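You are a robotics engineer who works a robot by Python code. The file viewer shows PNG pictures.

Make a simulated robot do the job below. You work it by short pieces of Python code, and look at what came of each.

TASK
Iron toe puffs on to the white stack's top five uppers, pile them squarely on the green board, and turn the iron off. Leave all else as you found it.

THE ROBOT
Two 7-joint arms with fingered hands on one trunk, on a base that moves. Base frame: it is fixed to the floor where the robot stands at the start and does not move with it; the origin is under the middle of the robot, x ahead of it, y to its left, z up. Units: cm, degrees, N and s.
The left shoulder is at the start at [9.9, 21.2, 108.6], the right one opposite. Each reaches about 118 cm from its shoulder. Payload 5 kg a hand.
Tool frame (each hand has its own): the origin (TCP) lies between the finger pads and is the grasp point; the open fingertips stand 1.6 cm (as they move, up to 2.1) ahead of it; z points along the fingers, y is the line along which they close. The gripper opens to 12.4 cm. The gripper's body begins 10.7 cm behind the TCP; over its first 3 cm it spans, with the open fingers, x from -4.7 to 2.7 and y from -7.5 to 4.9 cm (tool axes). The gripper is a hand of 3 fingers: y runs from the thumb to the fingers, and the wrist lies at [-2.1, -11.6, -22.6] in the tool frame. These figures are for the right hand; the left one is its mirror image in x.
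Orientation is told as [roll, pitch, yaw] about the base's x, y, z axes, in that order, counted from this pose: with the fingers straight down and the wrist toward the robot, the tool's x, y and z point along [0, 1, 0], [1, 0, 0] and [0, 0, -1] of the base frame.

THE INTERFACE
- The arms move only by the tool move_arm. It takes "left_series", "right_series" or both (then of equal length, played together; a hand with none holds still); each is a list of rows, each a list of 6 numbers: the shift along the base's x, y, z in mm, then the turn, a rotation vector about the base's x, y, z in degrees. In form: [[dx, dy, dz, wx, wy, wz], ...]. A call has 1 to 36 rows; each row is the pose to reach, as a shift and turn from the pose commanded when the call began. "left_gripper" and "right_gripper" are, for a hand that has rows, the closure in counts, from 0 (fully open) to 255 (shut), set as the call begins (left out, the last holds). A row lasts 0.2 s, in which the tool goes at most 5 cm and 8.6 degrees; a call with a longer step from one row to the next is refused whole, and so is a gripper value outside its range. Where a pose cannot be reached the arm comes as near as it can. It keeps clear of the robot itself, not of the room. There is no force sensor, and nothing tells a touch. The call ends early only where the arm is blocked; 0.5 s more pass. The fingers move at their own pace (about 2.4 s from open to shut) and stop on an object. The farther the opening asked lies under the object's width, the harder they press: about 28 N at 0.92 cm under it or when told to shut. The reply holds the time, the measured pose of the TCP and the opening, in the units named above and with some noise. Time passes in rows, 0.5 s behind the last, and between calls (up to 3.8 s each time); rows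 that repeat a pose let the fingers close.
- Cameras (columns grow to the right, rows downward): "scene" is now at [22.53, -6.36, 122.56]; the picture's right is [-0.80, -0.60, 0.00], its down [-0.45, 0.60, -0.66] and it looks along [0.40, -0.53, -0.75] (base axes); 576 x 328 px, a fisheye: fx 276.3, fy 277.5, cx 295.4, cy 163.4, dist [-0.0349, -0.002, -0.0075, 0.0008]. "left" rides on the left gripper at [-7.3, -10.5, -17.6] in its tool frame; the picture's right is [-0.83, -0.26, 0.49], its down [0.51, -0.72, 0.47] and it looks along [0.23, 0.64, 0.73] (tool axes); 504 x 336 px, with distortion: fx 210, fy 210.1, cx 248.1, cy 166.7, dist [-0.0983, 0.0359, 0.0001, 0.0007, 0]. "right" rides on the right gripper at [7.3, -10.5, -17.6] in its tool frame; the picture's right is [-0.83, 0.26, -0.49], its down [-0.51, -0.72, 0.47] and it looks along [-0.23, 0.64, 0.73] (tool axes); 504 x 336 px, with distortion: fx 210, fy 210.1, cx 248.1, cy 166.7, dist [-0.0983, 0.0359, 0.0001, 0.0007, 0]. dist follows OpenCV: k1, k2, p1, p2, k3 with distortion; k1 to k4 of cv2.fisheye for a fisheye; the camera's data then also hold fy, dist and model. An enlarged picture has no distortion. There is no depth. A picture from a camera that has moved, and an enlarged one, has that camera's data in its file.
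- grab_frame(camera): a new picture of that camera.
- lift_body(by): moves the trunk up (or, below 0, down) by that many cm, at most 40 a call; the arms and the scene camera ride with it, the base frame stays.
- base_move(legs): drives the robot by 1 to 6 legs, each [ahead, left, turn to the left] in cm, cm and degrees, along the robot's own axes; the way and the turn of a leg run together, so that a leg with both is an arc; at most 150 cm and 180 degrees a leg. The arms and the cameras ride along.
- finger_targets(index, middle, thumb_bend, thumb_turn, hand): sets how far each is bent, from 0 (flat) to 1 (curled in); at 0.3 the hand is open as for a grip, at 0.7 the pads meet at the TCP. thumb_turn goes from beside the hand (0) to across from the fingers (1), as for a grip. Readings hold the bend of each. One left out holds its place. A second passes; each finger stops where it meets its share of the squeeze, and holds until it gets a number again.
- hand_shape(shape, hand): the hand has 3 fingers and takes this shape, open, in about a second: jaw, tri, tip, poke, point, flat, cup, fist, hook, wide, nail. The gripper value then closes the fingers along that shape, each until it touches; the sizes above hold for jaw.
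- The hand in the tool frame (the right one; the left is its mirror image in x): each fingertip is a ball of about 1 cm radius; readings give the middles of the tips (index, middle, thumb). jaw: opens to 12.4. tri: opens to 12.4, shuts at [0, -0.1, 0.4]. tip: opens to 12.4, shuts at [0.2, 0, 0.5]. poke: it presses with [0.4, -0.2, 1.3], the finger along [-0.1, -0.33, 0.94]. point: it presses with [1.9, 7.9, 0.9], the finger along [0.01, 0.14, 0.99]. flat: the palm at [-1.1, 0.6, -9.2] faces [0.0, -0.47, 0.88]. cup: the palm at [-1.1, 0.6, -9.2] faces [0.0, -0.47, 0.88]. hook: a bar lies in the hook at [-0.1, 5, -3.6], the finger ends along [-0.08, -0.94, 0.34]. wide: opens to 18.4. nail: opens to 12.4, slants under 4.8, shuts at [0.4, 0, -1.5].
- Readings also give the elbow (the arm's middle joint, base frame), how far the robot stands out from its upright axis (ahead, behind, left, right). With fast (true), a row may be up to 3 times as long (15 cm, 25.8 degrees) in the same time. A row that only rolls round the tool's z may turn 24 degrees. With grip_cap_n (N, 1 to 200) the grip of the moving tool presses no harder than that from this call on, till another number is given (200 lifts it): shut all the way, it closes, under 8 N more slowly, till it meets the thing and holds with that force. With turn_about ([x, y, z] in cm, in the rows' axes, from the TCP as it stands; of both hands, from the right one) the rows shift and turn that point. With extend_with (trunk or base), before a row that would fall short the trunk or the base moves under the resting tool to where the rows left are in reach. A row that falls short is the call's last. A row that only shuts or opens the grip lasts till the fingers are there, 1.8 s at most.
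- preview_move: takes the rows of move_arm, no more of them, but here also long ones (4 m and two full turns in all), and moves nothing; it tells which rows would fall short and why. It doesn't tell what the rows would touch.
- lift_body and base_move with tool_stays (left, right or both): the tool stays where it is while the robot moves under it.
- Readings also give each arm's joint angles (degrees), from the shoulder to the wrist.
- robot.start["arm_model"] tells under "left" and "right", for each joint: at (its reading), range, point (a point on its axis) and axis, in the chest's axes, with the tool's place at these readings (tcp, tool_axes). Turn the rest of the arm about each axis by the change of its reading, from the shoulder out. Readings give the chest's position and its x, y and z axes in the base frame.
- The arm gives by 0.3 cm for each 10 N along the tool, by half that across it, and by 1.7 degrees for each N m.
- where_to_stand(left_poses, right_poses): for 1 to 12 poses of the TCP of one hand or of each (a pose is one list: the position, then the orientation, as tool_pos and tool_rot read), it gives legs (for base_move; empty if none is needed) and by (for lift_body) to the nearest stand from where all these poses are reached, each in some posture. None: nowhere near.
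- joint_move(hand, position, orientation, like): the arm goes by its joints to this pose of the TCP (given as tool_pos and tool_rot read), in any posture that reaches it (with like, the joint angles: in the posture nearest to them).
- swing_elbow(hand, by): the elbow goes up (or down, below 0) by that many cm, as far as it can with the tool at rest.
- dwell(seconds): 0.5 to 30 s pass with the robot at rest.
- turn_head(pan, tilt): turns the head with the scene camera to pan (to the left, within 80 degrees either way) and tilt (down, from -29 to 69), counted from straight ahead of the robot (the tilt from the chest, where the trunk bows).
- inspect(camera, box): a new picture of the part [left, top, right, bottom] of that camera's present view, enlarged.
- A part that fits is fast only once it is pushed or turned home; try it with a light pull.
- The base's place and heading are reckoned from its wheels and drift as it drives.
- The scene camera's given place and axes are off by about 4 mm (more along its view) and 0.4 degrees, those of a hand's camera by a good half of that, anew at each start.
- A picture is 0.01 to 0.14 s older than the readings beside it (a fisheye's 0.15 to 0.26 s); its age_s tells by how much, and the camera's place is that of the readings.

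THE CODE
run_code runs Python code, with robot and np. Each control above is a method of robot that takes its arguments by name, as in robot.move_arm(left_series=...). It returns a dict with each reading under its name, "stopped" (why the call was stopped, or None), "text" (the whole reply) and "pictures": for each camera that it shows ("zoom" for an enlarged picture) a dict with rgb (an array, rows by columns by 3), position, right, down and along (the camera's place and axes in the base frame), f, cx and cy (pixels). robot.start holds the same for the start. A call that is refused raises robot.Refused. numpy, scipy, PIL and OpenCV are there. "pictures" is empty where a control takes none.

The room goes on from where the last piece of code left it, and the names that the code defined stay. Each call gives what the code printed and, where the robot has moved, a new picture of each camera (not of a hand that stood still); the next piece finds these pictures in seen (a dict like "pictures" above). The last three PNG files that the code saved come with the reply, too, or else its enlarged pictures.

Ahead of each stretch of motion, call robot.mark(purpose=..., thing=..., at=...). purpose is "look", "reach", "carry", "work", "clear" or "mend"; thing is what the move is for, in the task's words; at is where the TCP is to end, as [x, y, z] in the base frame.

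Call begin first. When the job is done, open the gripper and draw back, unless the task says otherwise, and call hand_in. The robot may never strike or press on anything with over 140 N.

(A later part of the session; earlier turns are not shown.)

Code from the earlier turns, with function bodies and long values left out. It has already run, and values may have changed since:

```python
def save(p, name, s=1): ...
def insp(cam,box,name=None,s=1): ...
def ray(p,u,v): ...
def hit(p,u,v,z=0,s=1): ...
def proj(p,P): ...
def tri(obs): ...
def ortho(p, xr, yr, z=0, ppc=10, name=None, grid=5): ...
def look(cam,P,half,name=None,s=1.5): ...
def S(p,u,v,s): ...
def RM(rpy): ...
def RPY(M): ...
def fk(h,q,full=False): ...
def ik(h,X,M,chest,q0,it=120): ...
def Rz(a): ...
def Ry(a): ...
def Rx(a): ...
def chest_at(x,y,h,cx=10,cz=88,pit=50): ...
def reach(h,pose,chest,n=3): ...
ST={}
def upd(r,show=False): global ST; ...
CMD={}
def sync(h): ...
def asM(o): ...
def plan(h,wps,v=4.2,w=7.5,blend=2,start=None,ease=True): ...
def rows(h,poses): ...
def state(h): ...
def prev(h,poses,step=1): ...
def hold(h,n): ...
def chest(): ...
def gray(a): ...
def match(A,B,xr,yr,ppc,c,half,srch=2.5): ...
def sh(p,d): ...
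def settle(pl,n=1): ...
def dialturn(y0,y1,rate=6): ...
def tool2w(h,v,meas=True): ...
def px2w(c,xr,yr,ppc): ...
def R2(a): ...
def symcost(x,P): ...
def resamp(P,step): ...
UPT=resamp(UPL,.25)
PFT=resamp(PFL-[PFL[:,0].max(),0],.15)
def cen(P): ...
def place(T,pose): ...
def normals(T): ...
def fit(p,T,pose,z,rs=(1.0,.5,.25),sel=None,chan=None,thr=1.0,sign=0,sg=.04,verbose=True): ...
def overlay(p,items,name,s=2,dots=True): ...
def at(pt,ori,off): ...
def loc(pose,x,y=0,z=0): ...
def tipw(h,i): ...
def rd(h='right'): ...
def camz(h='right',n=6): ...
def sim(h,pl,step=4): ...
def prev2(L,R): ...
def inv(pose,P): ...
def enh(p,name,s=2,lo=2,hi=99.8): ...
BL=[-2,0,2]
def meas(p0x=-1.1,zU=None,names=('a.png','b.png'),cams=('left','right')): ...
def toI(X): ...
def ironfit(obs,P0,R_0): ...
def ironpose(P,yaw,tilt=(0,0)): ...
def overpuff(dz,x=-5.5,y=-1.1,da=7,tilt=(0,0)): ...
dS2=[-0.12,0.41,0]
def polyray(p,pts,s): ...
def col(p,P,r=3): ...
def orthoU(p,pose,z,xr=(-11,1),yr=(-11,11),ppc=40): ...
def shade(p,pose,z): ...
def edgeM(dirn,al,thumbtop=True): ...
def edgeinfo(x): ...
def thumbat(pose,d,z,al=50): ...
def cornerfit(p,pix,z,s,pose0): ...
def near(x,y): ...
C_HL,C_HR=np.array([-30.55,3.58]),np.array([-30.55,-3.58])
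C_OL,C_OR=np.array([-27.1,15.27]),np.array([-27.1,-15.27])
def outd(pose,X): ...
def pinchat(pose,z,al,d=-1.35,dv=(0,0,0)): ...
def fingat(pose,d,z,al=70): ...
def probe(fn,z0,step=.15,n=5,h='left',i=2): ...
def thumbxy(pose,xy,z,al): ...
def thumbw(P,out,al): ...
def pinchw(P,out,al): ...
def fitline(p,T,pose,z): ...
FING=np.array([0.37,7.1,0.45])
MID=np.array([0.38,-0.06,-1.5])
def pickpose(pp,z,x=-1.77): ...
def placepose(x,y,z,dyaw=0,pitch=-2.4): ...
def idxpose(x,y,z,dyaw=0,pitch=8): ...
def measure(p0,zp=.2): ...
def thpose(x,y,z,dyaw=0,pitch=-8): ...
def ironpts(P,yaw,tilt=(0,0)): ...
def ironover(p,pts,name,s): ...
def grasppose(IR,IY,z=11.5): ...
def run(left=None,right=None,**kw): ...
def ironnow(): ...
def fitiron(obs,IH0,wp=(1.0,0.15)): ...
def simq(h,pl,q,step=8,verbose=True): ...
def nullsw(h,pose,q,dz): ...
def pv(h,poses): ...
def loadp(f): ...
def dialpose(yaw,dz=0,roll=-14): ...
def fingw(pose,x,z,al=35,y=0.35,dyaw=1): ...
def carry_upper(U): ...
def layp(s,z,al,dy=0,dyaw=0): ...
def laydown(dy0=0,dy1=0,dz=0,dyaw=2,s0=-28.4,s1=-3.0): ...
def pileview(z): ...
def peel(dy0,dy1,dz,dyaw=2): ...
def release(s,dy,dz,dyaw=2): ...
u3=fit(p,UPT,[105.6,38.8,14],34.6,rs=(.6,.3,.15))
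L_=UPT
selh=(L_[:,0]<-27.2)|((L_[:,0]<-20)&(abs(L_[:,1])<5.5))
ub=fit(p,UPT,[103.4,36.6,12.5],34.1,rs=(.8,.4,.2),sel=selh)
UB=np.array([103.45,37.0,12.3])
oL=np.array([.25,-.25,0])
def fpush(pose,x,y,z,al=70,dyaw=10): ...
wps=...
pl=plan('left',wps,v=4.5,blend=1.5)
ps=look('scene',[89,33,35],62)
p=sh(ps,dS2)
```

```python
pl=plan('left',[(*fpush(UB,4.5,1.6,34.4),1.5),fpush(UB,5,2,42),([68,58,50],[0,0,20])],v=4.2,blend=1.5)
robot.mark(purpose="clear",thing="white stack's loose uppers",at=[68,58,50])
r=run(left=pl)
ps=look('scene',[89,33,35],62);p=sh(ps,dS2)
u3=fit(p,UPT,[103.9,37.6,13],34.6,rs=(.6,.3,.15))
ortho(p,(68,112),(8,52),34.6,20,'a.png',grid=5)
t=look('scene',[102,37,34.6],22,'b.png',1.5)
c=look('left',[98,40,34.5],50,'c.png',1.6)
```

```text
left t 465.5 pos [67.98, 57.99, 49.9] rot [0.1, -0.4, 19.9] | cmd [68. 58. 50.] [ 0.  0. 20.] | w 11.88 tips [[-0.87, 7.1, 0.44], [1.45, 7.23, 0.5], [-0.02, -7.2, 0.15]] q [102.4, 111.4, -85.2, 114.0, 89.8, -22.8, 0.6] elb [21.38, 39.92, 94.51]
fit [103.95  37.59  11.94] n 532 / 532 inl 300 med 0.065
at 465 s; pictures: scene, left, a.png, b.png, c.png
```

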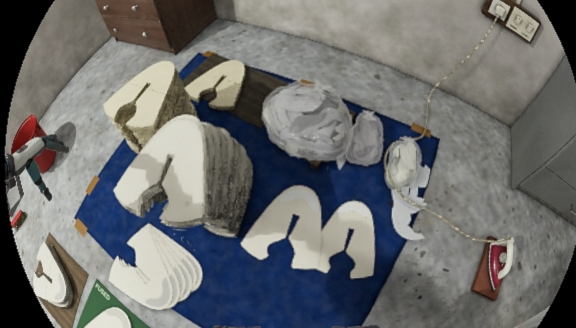

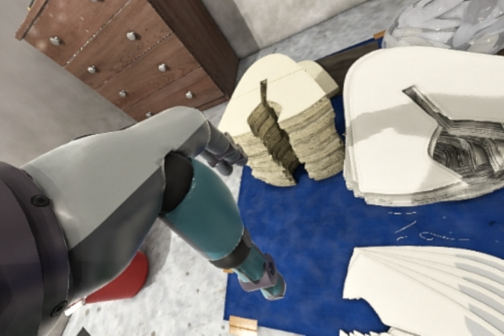

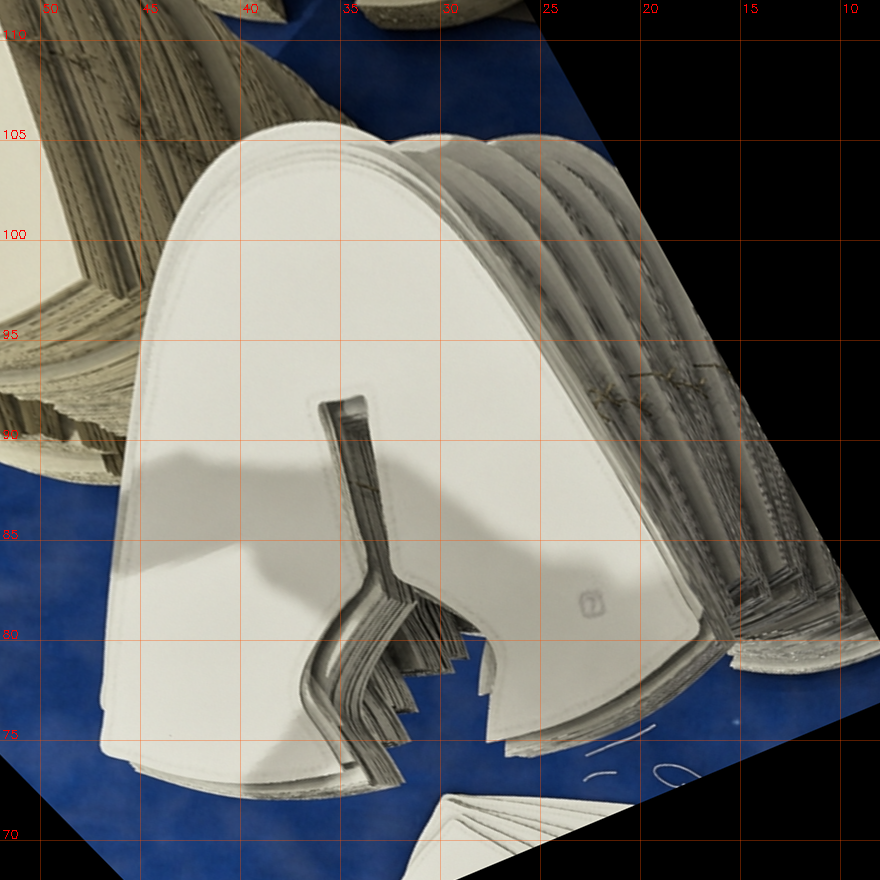

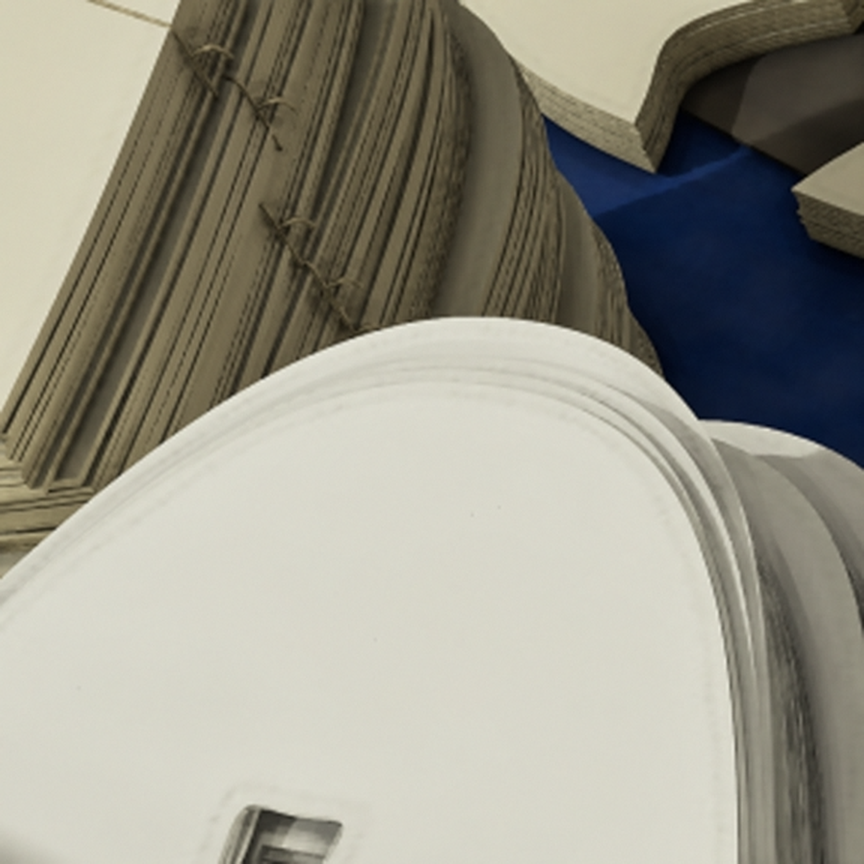

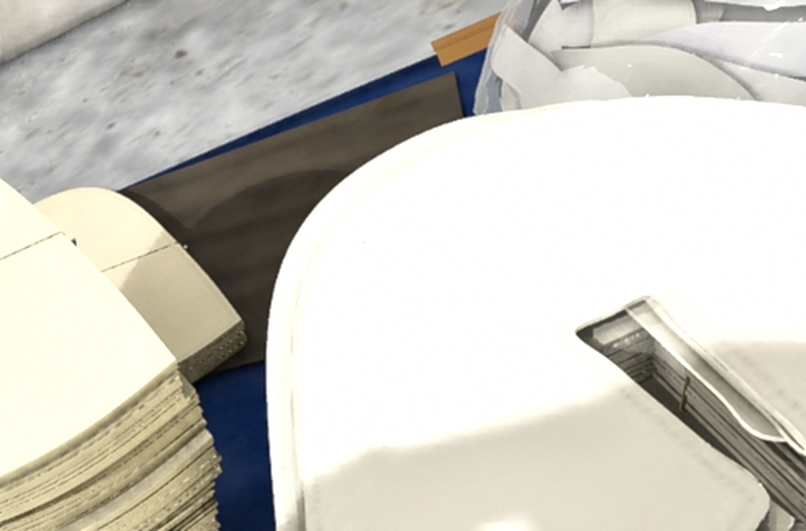

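```python
U=np.array([103.95,37.55,12.0]);ZU=34.6
pR=robot.grab_frame(camera='right')['pictures']['right']
pz=look('right',[45,-85,0.5],110)
ortho(pz,(34,56),(-97,-75),0.55,36,'b.png',grid=2);save(pz,'a.png',1.6)
ortho(pR,(30,72),(-100,-62),0.5,20,'c.png')
```

```text
at 465 s; pictures: b.png, a.png, c.png
```

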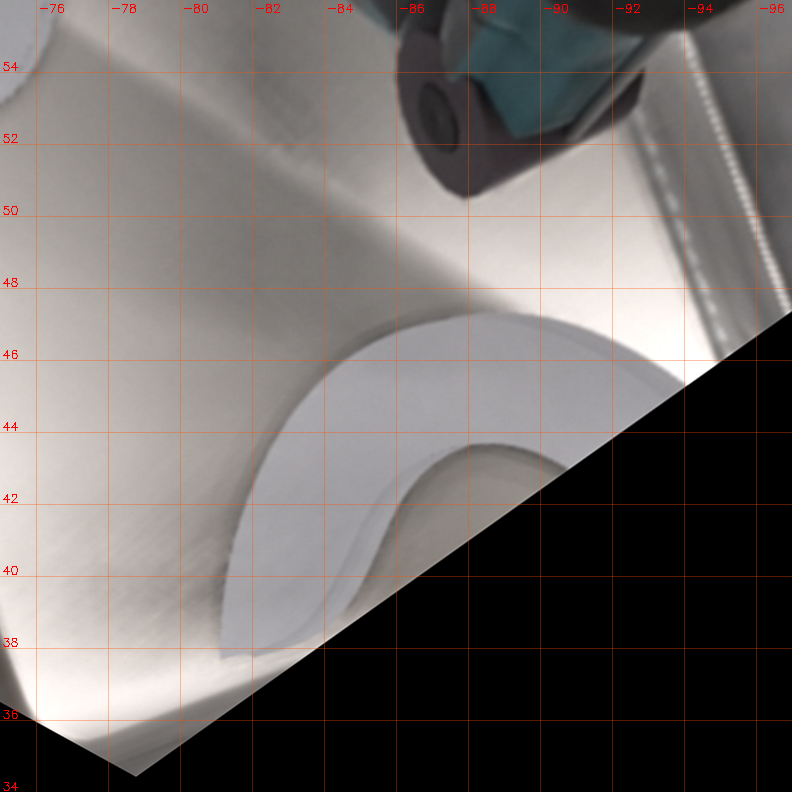

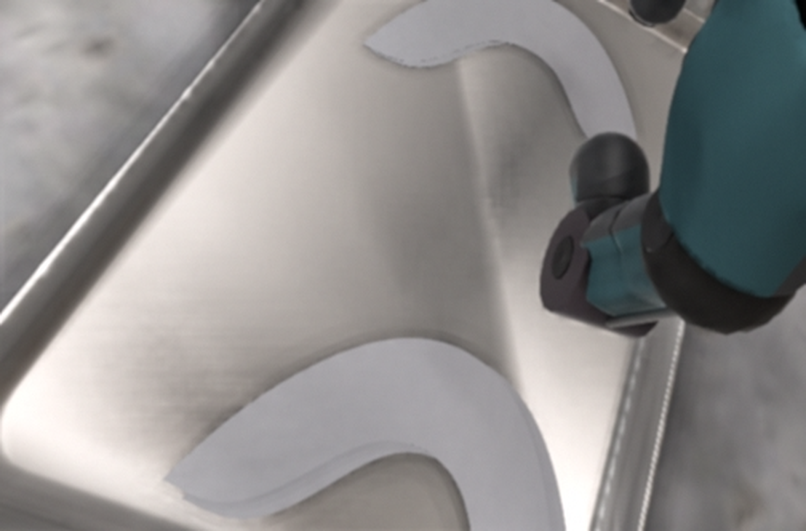

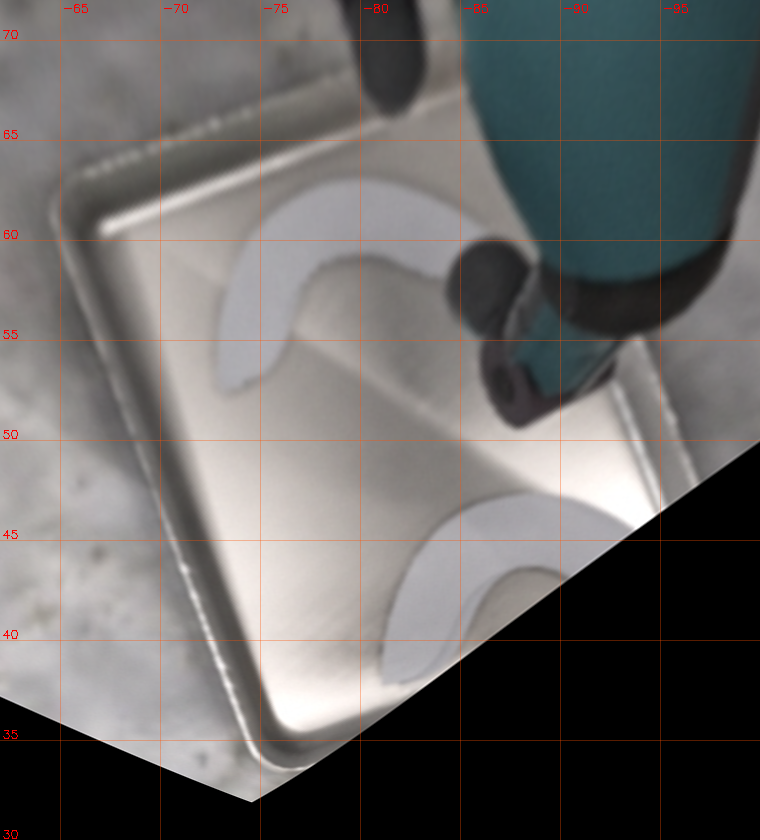

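```python
pn=fit(pz,PFT,[47.0,-86.3,17],0.55,rs=(.8,.4,.2),chan=BL,thr=.3)
overlay(pz,[(PFT,pn,.55)],'a.png',1.4)
tg=pickpose(pn,1.25)
pl=plan('right',[pickpose(pn,4.5),(*pickpose(pn,1.9),1.3),(*tg,.4)],v=3,blend=1);assert pv('right',pl)[0]
robot.mark(purpose="reach",thing="toe puff",at=list(map(float,tg[0])))
r=run(right=pl,rg=182,grip_cap_n=5,quiet=True)
print(rd())
b=look('right',loc(pn,-2,0,.5),70,'b.png',1.3)
```

```text
fit [ 46.86 -86.24  17.66] n 206 / 268 inl 134 med 0.033
tcp [45.24, -87.09, -0.3] cmdz -0.25 rot [0.1, -2.3, 17.6] | idx [ 47.72 -85.9    1.26] th [ 42.49 -87.61   1.32] | tips [0.39, 2.78, -1.45] [0.34, -2.71, -1.73] w 3.67
at 468 s; pictures: scene, right, a.png, b.png
```

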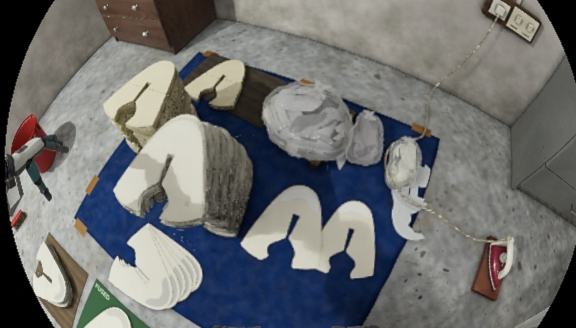

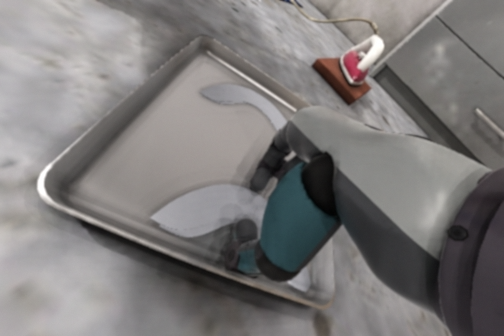

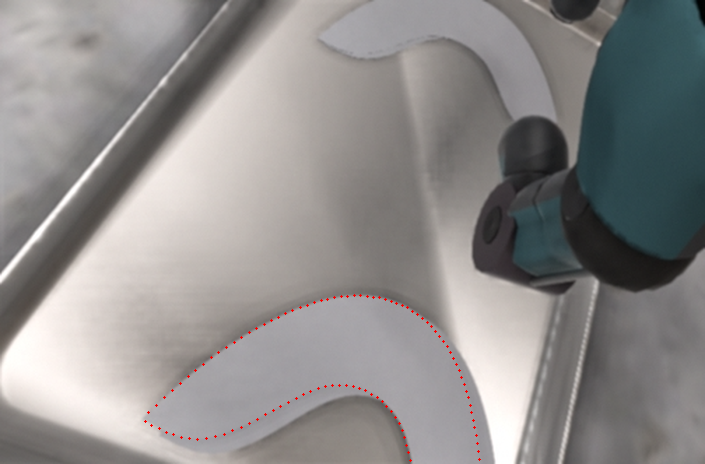

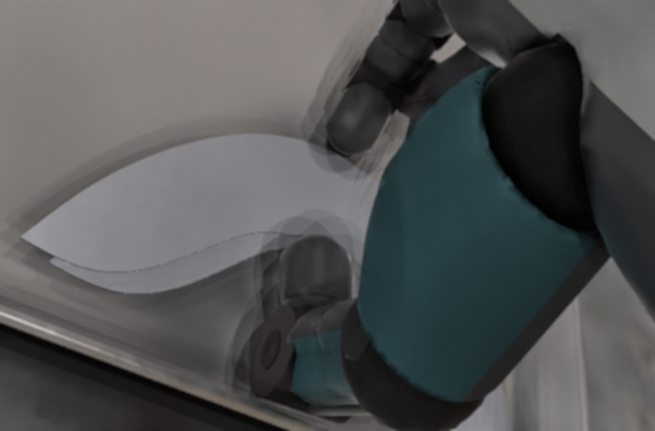

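```python
r=run(right=[tg]*2,rg=255,grip_cap_n=5,quiet=True);print(rd())
for k in range(3):
    if ST['right_gripper_width']<0.5: break
    r=run(right=[tg]*2,quiet=True);print(rd())
a=look('right',loc(pn,-2,0,.5),80,'a.png',1.3)
if ST['right_gripper_width']<0.6:
    robot.mark(purpose="carry",thing="toe puff",at=list(map(float,loc(U,-1,0,ZU))))
    r=run(right=plan('right',[(*pickpose(pn,2.8,-1.2),.6),(*pickpose(pn,10,2),1.5)],blend=1),quiet=True)
    print(rd())
b=look('right',tipw('right',0)-[1,1,2],130,'b.png',1.3)
```

```text
tcp [45.21, -87.13, -0.26] cmdz -0.25 rot [0.3, -2.5, 17.6] | idx [ 46.95 -86.09   1.39] th [ 42.9  -87.64   1.33] | tips [0.47, 2.04, -1.56] [0.22, -2.28, -1.69] w 2.41
tcp [45.28, -87.12, -0.25] cmdz -0.25 rot [0.2, -2.5, 17.5] | idx [ 45.93 -86.36   1.24] th [ 43.64 -87.3    1.33] | tips [0.54, 0.91, -1.45] [0.33, -1.55, -1.65] w 0.38
tcp [48.91, -85.81, 8.36] cmdz 8.50 rot [0.2, -2.5, 17.5] | idx [ 49.33 -85.08   9.93] th [ 47.51 -85.97  10.02] | tips [0.57, 0.69, -1.54] [0.27, -1.31, -1.72] w 0.00
at 473 s; pictures: scene, right, a.png, b.png
```

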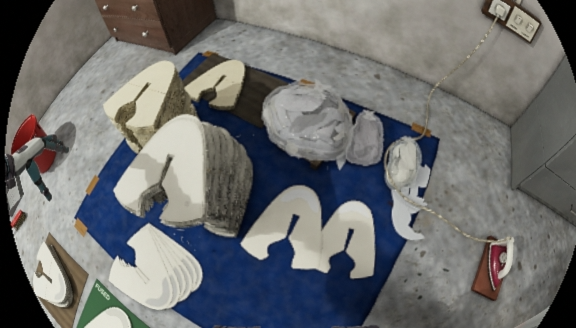

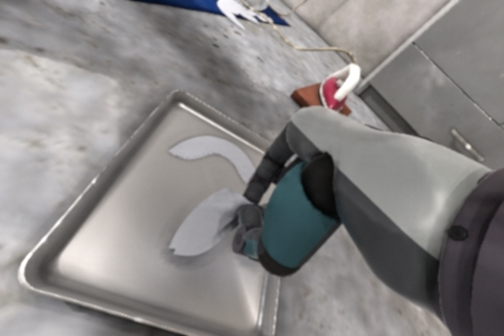

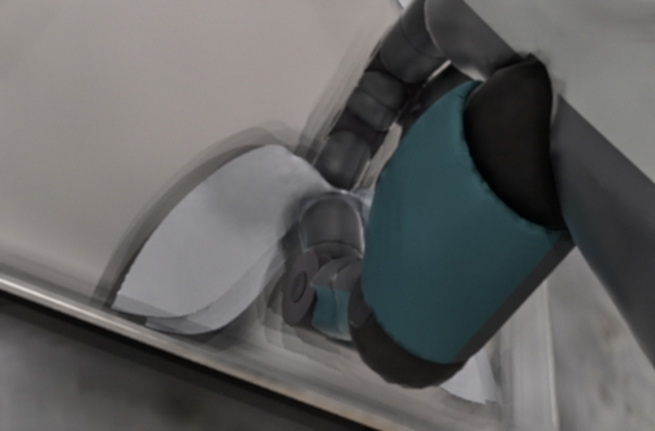

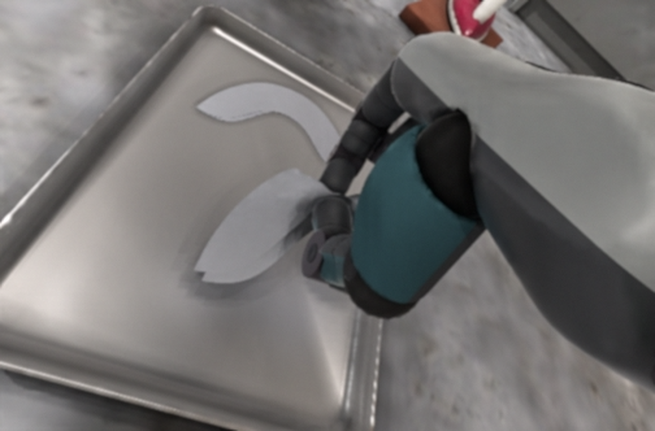

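```python
P=(tipw('right',0)+tipw('right',2))/2
a=look('right',P+[-1,2,-1],40,'a.png',1.6)
cur=robot.grab_frame(camera='scene')['pictures']['scene'];print(proj(cur,P))
```

```text
[[458.16 400.51]]
at 473 s; pictures: a.png
```

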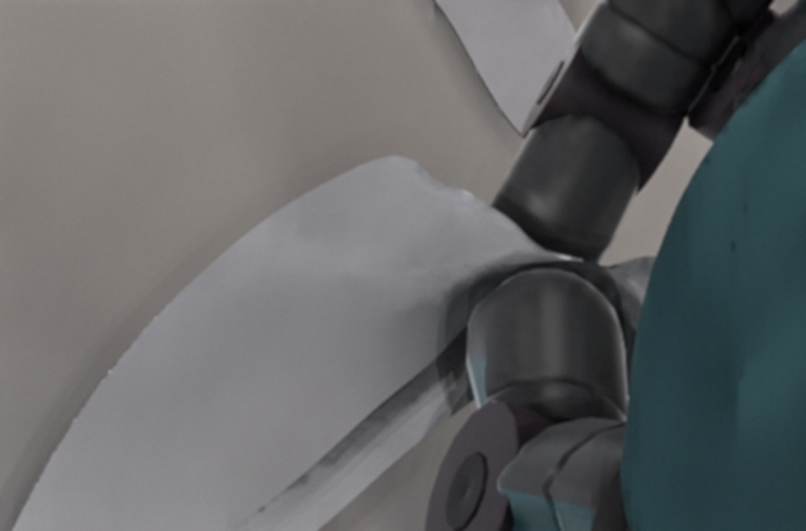

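```python
pc=np.array([53.0,-84.3,17.7])
robot.mark(purpose="mend",thing="toe puff",at=list(map(float,pickpose(pc,1.4)[0])))
r=run(right=plan('right',[pickpose(pc,6,-4.5),pickpose(pc,3,-2.6),(*pickpose(pc,1.4,-1.77),.7)],v=1.4,blend=1),quiet=True)
print(rd())
a=look('right',loc(pc,-2.5,0,1),70,'a.png',1.3)
r=run(right=[pickpose(pc,1.4,-1.3),pickpose(pc,1.45,-0.9)],rg=214,quiet=True)
print(rd())
b=look('right',loc(pc,-2.5,0,1),70,'b.png',1.3)
r=run(right=[pickpose(pc,1.8,-0.8),pickpose(pc,2.2,-0.7),pickpose(pc,2.5,-0.7)],quiet=True)
print(rd())
c=look('right',loc(pc,-2.5,0,1),70,'c.png',1.3)
```

```text
tcp [51.31, -85.06, -0.1] cmdz -0.10 rot [0.3, -2.5, 17.5] | idx [ 51.73 -84.34   1.47] th [ 49.91 -85.23   1.56] | tips [0.57, 0.69, -1.54] [0.27, -1.31, -1.72] w 0.00
tcp [52.32, -84.81, -0.17] cmdz -0.05 rot [0.2, -2.5, 17.5] | idx [ 54.29 -83.83   1.33] th [ 50.13 -85.19   1.41] | tips [0.35, 2.24, -1.4] [0.3, -2.13, -1.67] w 2.29
tcp [52.48, -84.46, 1.02] cmdz 1.00 rot [0.2, -2.5, 17.5] | idx [ 54.25 -83.34   2.5 ] th [ 50.36 -84.95   2.58] | tips [0.54, 2.09, -1.39] [0.18, -2.1, -1.65] w 2.16
at 477 s; pictures: scene, right, a.png, b.png, c.png
```

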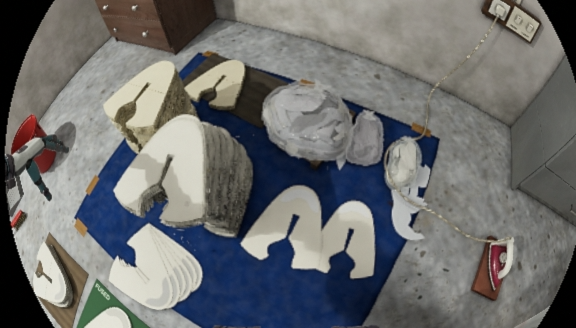

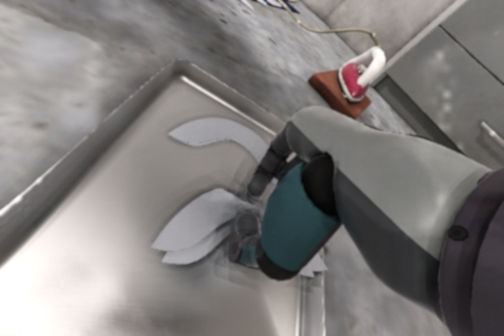

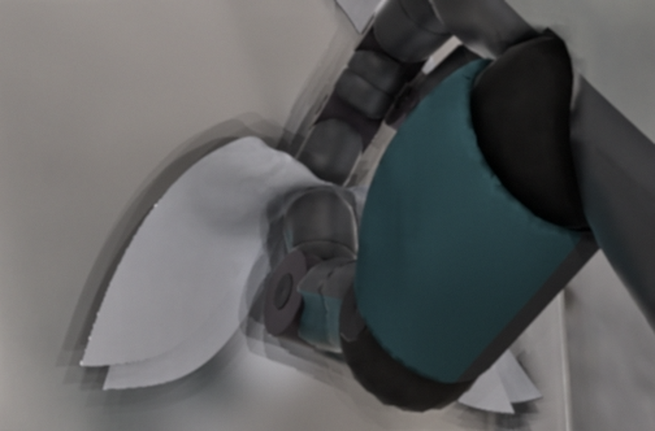

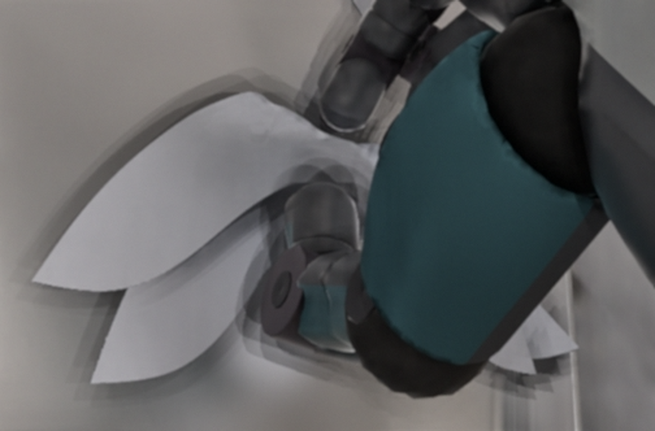

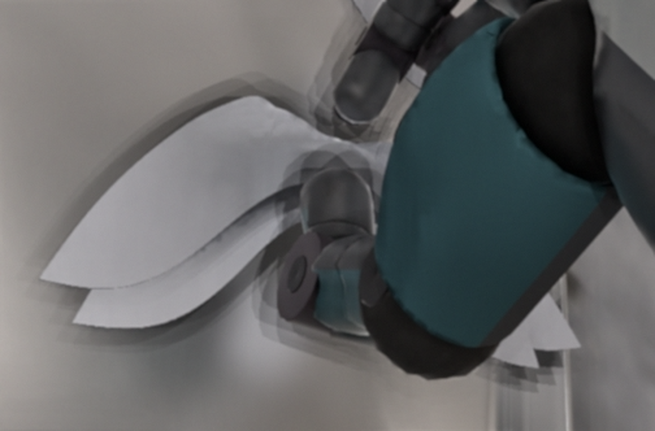

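```python
v1=look('right',loc(pc,-2.5,1,1),60,'a.png',1.7)
robot.mark(purpose="look",thing="toe puff",at=list(map(float,pickpose(pc,7,0)[0])))
r=run(right=plan('right',[at(loc(pc,0.5,-3,7.5),[0,-2.4,pc[2]],MID)],v=2,blend=1),quiet=True)
v2=look('right',loc(pc,-3,0,1),70,'b.png',1.7)
ortho(v2,(40,60),(-96,-74),0.5,36,'c.png',grid=2)
```

```text
at 478 s; pictures: scene, right, a.png, b.png, c.png
```

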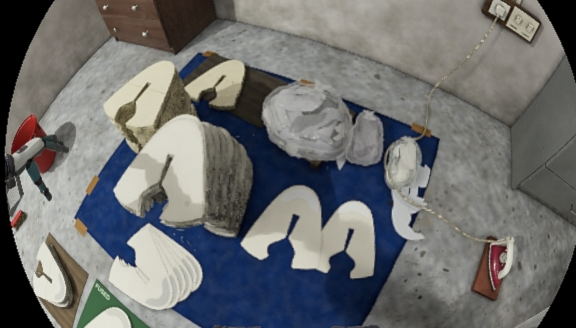

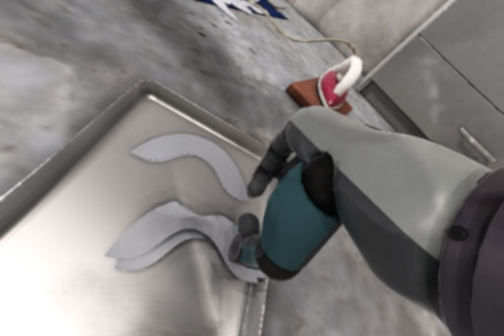

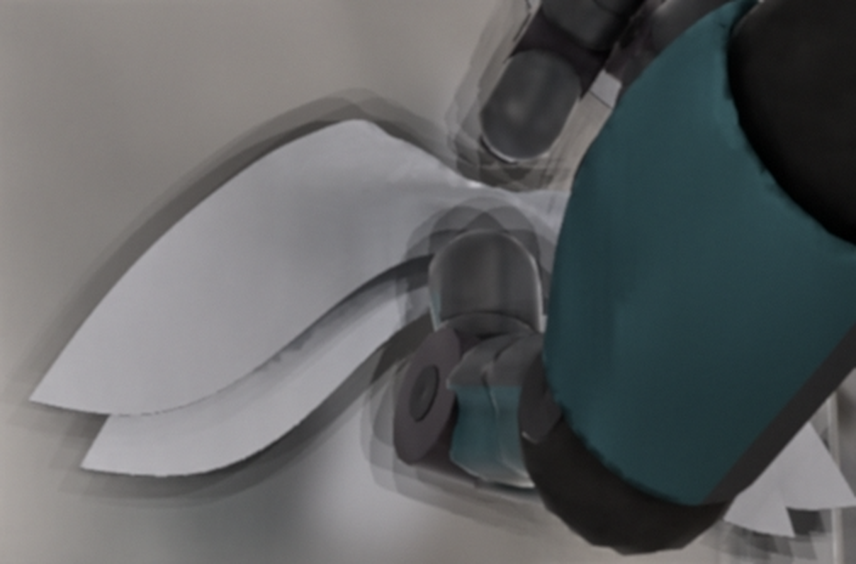

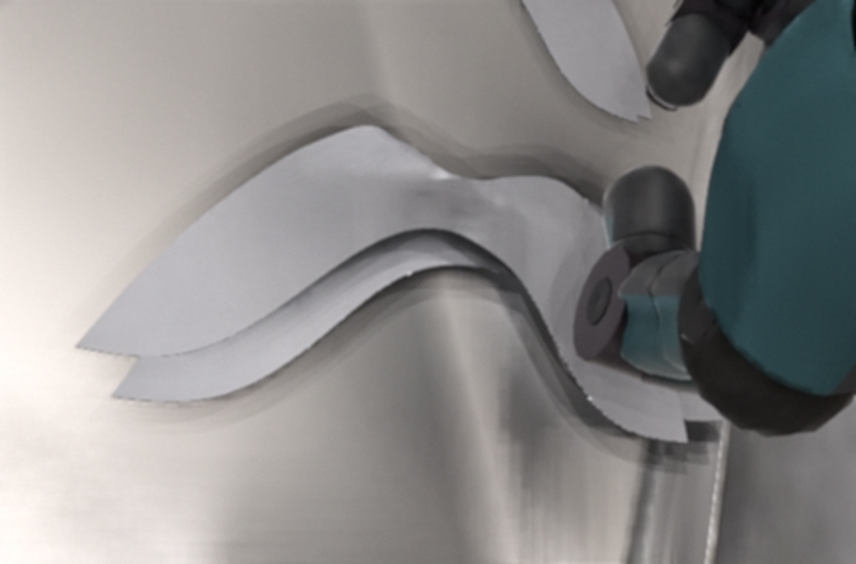

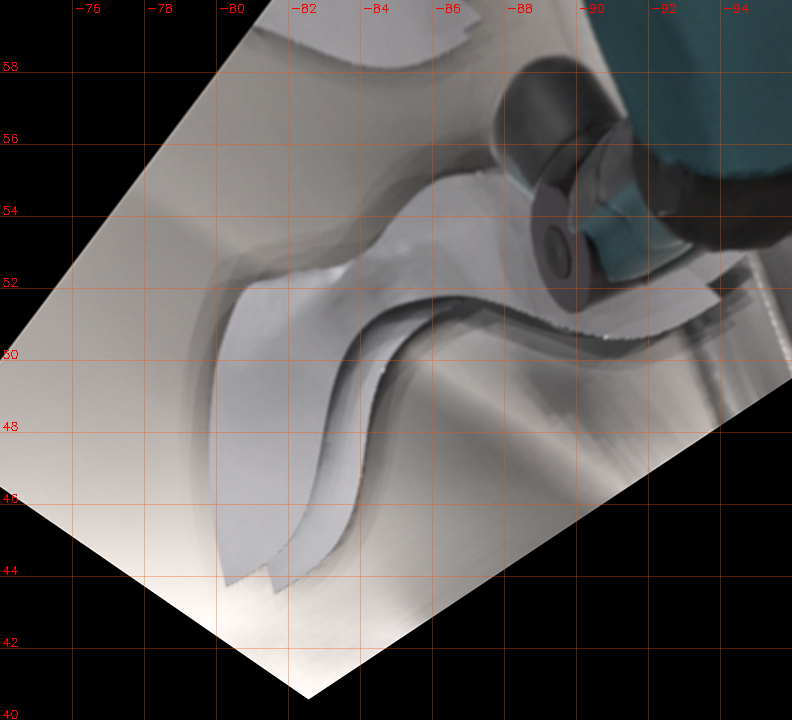

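```python
for nm,pa,pb in [('shoulder',(365,121),(372,126)),('ridge',(472,184),(440,175)),('topL',(30,400),(77,346)),('lowL',(81,467),(112,397)),('topR',(793,535),(687,442))]:
    w=tri([S(v1,*pa,1.7),S(v2,*pb,1.7)]);print(nm,w[0],np.round(w[1],2))
def curve3(c1,c2):
    out=[]
    for u,v in c2:
        best=None
        for z in np.arange(0.2,3,.05):
            X=hit(v2,u,v,z,1.7);uv=(proj(v1,X)[0]+.5)*1.7-.5
            C=np.array(c1,float);t=np.linspace(0,1,30)[:,None,None];D=(C[:-1]*(1-t)+C[1:]*t).reshape(-1,2);d=np.linalg.norm(D-uv,axis=1).min()
            if best is None or d<best[0]: best=(d,X)
        out.append(best);print((u,v),best[1],round(best[0],1))
print('top inner');curve3([(150,413),(220,393),(280,352),(340,302),(390,268),(430,255)],[(230,335),(290,300),(350,257),(400,234)])
print('low inner');curve3([(170,476),(230,465),(290,432),(350,380),(390,340),(428,315)],[(260,380),(320,338),(380,290),(420,270)])
```

```text
shoulder [ 51.7  -80.95   1.26] [0.06 0.06]
ridge [ 51.24 -83.37   2.88] [0.03 0.03]
topL [ 43.83 -80.16  -0.11] [0.06 0.06]
lowL [ 43.6  -81.56  -0.01] [0.07 0.07]
topR [ 50.92 -93.19   2.22] [0.06 0.06]
top inner
(230, 335) [ 45.89 -82.44   0.2 ] 1.8
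(290, 300) [ 47.32 -82.86   0.2 ] 2.5
(350, 257) [ 49.07 -83.17   0.2 ] 0.8
(400, 234) [ 50.43 -83.71   0.2 ] 4.9
low inner
(260, 380) [ 45.64 -83.72   0.2 ] 6.3
(320, 338) [ 47.17 -84.08   0.2 ] 0.5
(380, 290) [ 48.97 -84.37   0.25] 0.3
(420, 270) [ 50.09 -84.82   0.2 ] 5.2
at 478 s; pictures: none, as the robot has not moved
```

```python
T_=np.array([47.3,-83.6]);I_=np.array([46.5,-80.45])
r=upd(robot.finger_targets(index=.655,thumb_bend=.66,hand='right'))
f=np.array(ST['right_fingertips']);print(f,ST['right_bend'])
def twopose(T_,I_,z,f):
    v=I_-T_;d=f[0]-f[2];yaw=np.degrees(np.arctan2(v[1],v[0])-np.arctan2(d[0],d[1]))
    return at(np.r_[(T_+I_)/2,z],[0,0,yaw],(f[0]+f[2])/2)
tg=twopose(T_,I_,2.6,f);print(RPY(tg[1]),np.linalg.norm((f[0]-f[2])[:2]),np.linalg.norm(I_-T_))
pl=plan('right',[twopose(T_,I_,6.5,f),tg],v=2);print(pv('right',pl)[0],simq('right',pl,np.array(ST['right_joint angles']),verbose=False))
robot.mark(purpose="mend",thing="toe puff",at=list(map(float,tg[0])))
r=run(right=pl,quiet=True);print(rd())
v3=look('right',[47.5,-82,.5],60,'a.png',1.6)
ortho(v3,(40,60),(-96,-74),0.4,36,'c.png',grid=2)
```

```text
[[ 0.62  1.42 -1.13]
 [-1.29 -0.54 -5.64]
 [ 0.21 -1.57 -0.94]] [0.73, 0.93, 0.55, 1.0]
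[ 0.    0.   96.44] 3.0179794565238516 3.249999999999991
True (np.float64(0.018883929353719492), np.float64(5.261243374947153), array([  40.34,   52.97, -138.87,   55.01,   74.48,   68.58,  -43.04]))
tcp [47.01, -81.82, 1.67] cmdz 1.57 rot [0.1, -0.3, 96.2] | idx [ 46.27 -81.4    2.33] th [ 47.41 -82.7    1.78] | tips [0.69, 0.5, -0.66] [-0.3, -0.92, -0.12] w 0.31
at 483 s; pictures: scene, right, a.png, c.png
```

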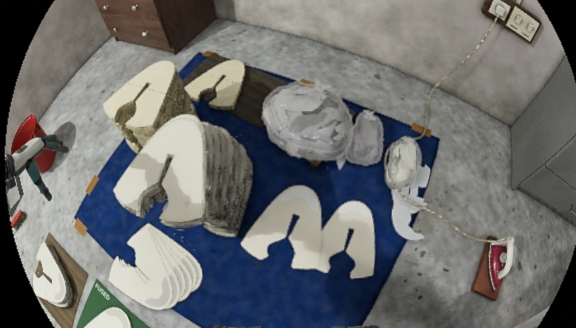

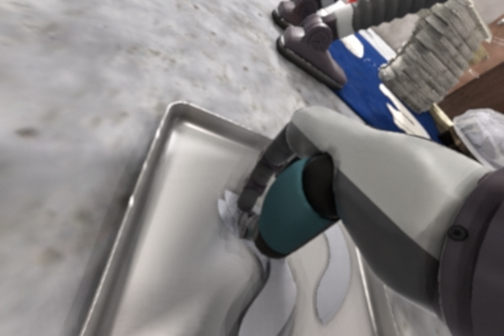

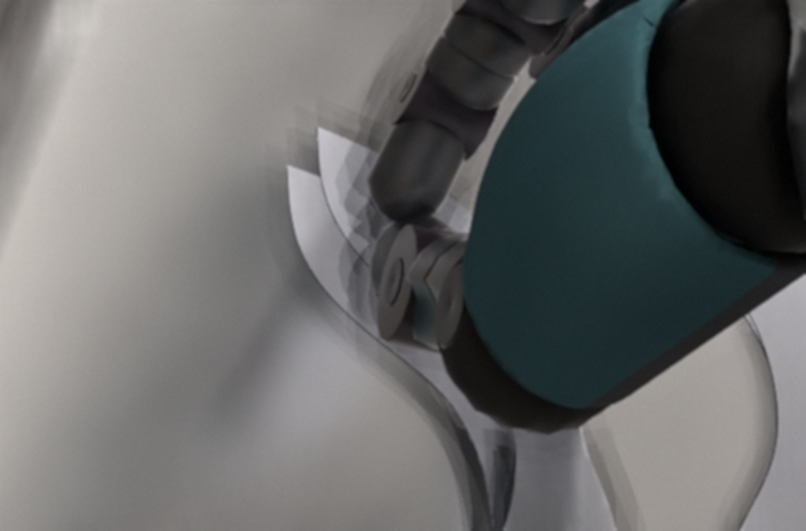

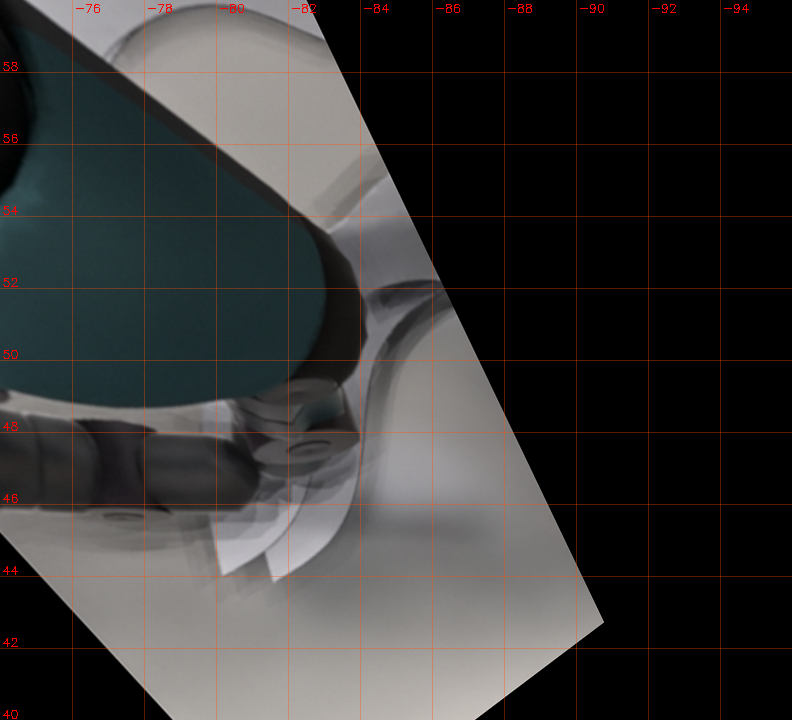

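```python
P0,M0=CMD['right']
r=run(right=[(P0+[0,0,1],M0),(P0+[0,0,2],M0)],grip_cap_n=12,quiet=True)
r=upd(robot.finger_targets(index=.63,thumb_bend=.63,hand='right'));print(ST['right_fingertips'],ST['right_bend'])
r=upd(robot.dwell(seconds=1.0));print(ST['right_fingertips'],ST['right_bend'])
```

```text
[[0.76, 1.78, 0.34], [-1.29, -0.54, -5.64], [-0.57, -2.18, 0.27]] [0.66, 0.93, 0.63, 1.0]
[[0.79, 2.13, 0.44], [-1.29, -0.54, -5.64], [-0.57, -2.18, 0.27]] [0.63, 0.93, 0.63, 1.0]
at 486 s; pictures: scene, right
```

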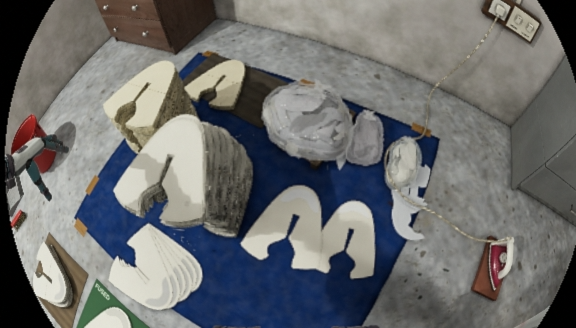

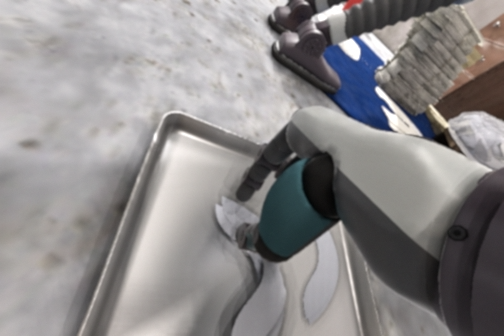

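```python
f=np.array(ST['right_fingertips']);T_=np.array([48.5,-83.88]);I_=np.array([45.6,-80.45])
def twopose(T_,I_,z,f):
    v=I_-T_;d=f[0]-f[2];yaw=np.degrees(np.arctan2(v[1],v[0])-np.arctan2(d[0],d[1]))
    return at(np.r_[(T_+I_)/2,z],[0,-np.degrees(np.arctan2(d[2],d[1])),yaw],(f[0]+f[2])/2)
tg=twopose(T_,I_,1.15,f)
pl=plan('right',[twopose(T_,I_,2.4,f),(*tg,.5)],v=1,blend=1);assert pv('right',pl)[0]
r=run(right=pl,quiet=True);print(rd())
v3=look('right',[47.5,-82,.5],70,'a.png',1.4)
r=upd(robot.finger_targets(index=.3,hand='right'));print(rd())
r=upd(robot.dwell(seconds=1.0));print(rd())
v3=look('right',[48,-80,.5],110,'b.png',1.4)
```

```text
tcp [47.03, -82.21, 2.04] cmdz 1.51 rot [0.0, -1.9, 112.5] | idx [ 45.54 -80.59   1.57] th [ 48.35 -83.56   1.69] | tips [0.76, 2.05, 0.54] [-0.7, -1.76, 0.29] w 2.68
tcp [47.01, -82.23, 2.06] cmdz 1.51 rot [0.0, -2.4, 112.5] | idx [ 44.64 -78.8    1.43] th [ 48.3  -83.63   1.79] | tips [0.88, 4.05, 0.8] [-0.66, -1.8, 0.19] w 4.56
tcp [46.94, -82.27, 2.08] cmdz 1.51 rot [0.1, -1.5, 112.6] | idx [ 43.82 -76.7    1.71] th [ 48.31 -83.53   1.73] | tips [0.74, 6.33, 0.54] [-0.78, -1.7, 0.3] w 6.73
at 490 s; pictures: scene, right, a.png, b.png
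```

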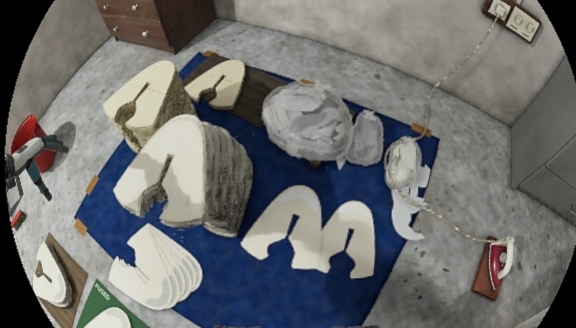

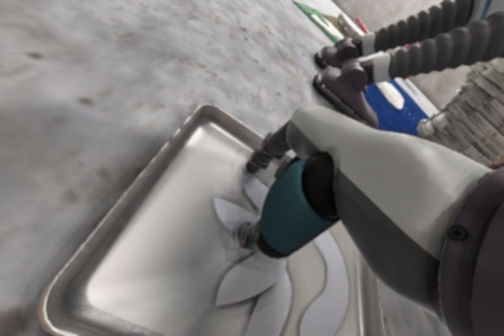

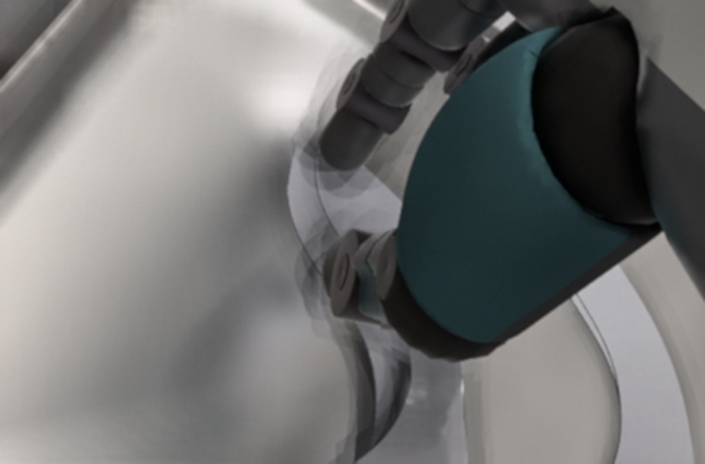

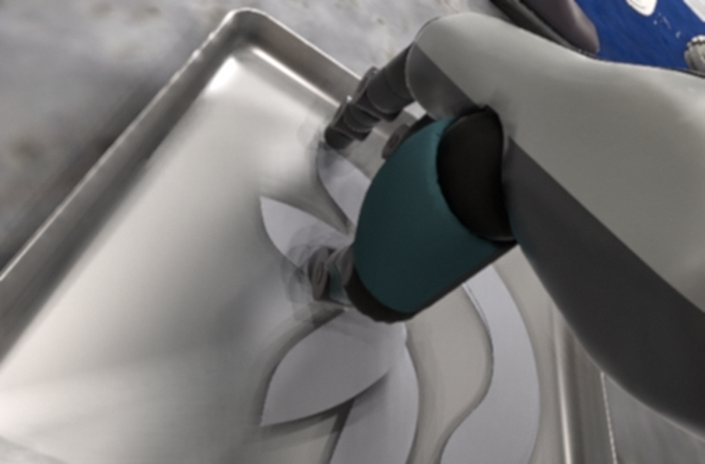

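```python
P0,M0=CMD['right']
robot.mark(purpose="reach",thing="toe puff",at=[49,-79,0])
r=run(right=plan('right',[(P0+[0,0,3],M0),([48,-82,11],[0,0,35])],v=2.5,blend=1.5),quiet=True)
r=upd(robot.hand_shape(shape='nail',hand='right'))
v2=look('right',[48,-82,.5],130,'b.png',1.7)
ortho(v2,(38,64),(-96,-70),0.5,32,'c.png',grid=2)
print(ST['right_fingertips'],ST['right_gripper_width'])
```

```text
[[0.01, 6.83, 0.37], [-1.29, -0.54, -5.64], [0.0, -7.16, 0.25]] 12.03
at 494 s; pictures: scene, right, b.png, c.png
```

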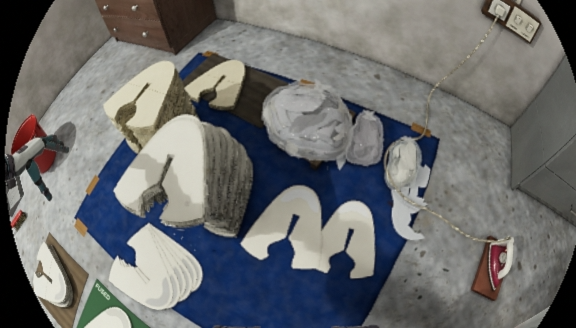

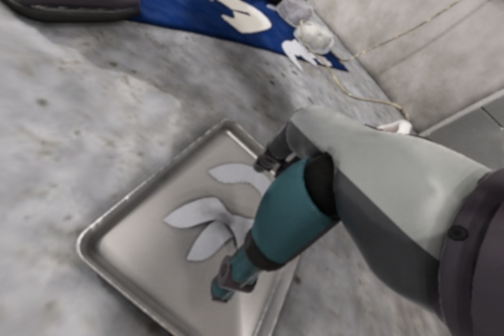

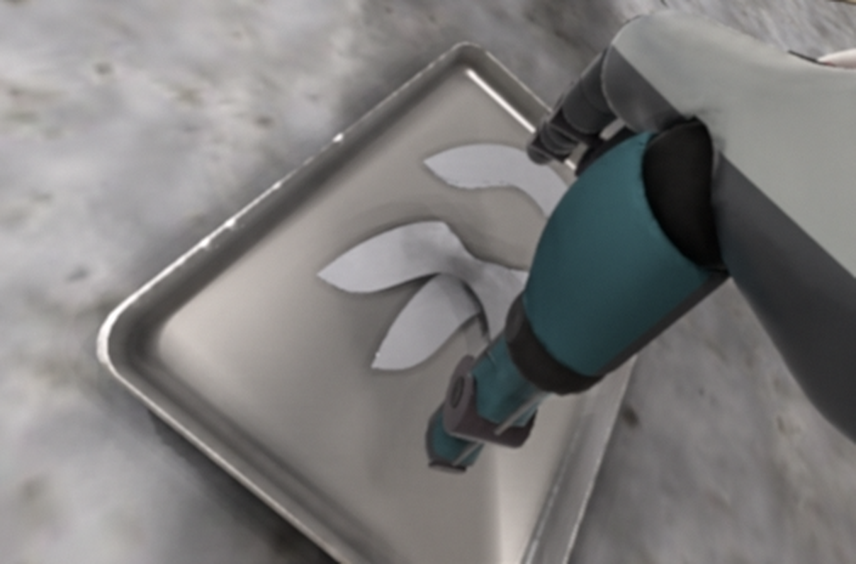

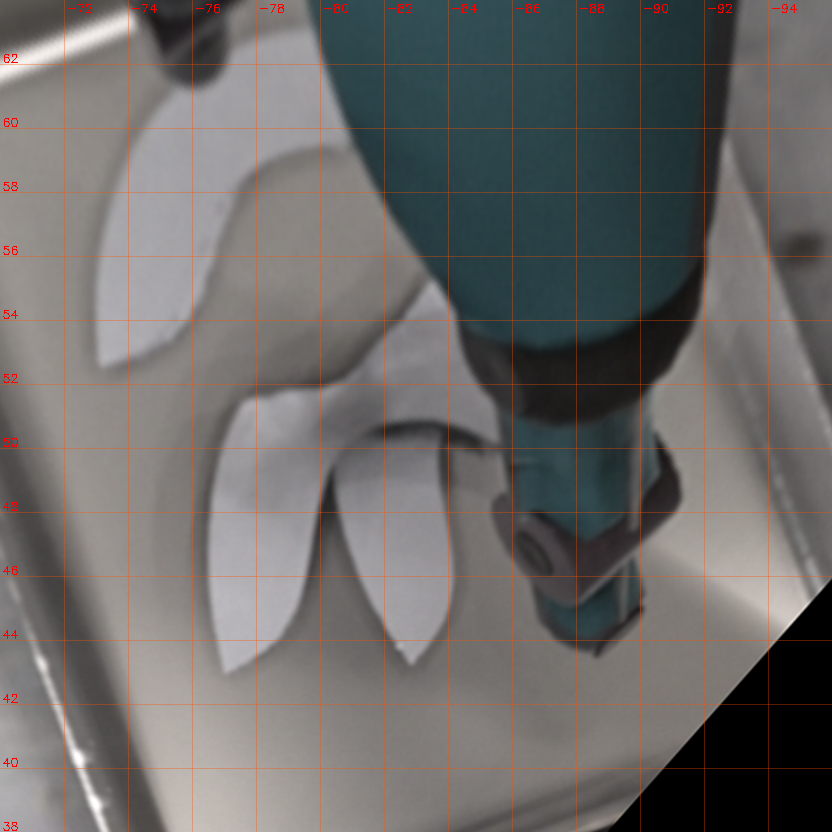

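```python
IO=np.array([0.01,6.9,0.37])
def ipose(x,y,z): return at([x,y,z],[0,11,22],IO)
robot.mark(purpose="mend",thing="toe puff",at=list(map(float,ipose(43.5,-83.6,1.2)[0])))
pl=plan('right',[ipose(47.2,-82.4,4),(*ipose(47.2,-82.4,1.25),.8)],v=3,blend=1);assert pv('right',pl)[0]
r=run(right=pl,quiet=True);print(rd())
r=run(right=plan('right',[ipose(43.4,-83.4,1.2)],v=.8,blend=1),quiet=True);print(rd())
r=run(right=plan('right',[ipose(43.4,-83.4,3.5),([50,-83,11],[0,0,30])],v=2.5,blend=1.5),rg=182,grip_cap_n=8,quiet=True)
v2=look('right',[48,-82,.5],130,'b.png',1.7)
ortho(v2,(38,64),(-96,-70),0.5,32,'c.png',grid=2)
```

```text
tcp [40.91, -84.78, 3.01] cmdz 2.93 rot [0.2, 10.4, 21.9] | idx [ 47.11 -82.26   1.32] th [ 34.33 -87.42   4.06] | tips [0.02, 6.89, 0.45] [0.0, -7.16, 0.25] w 12.18
tcp [37.31, -85.83, 2.78] cmdz 2.88 rot [0.2, 10.0, 21.7] | idx [ 43.77 -83.24   1.23] th [ 30.72 -88.45   3.78] | tips [0.02, 7.12, 0.32] [0.0, -7.16, 0.25] w 11.68
at 500 s; pictures: scene, right, b.png, c.png
```

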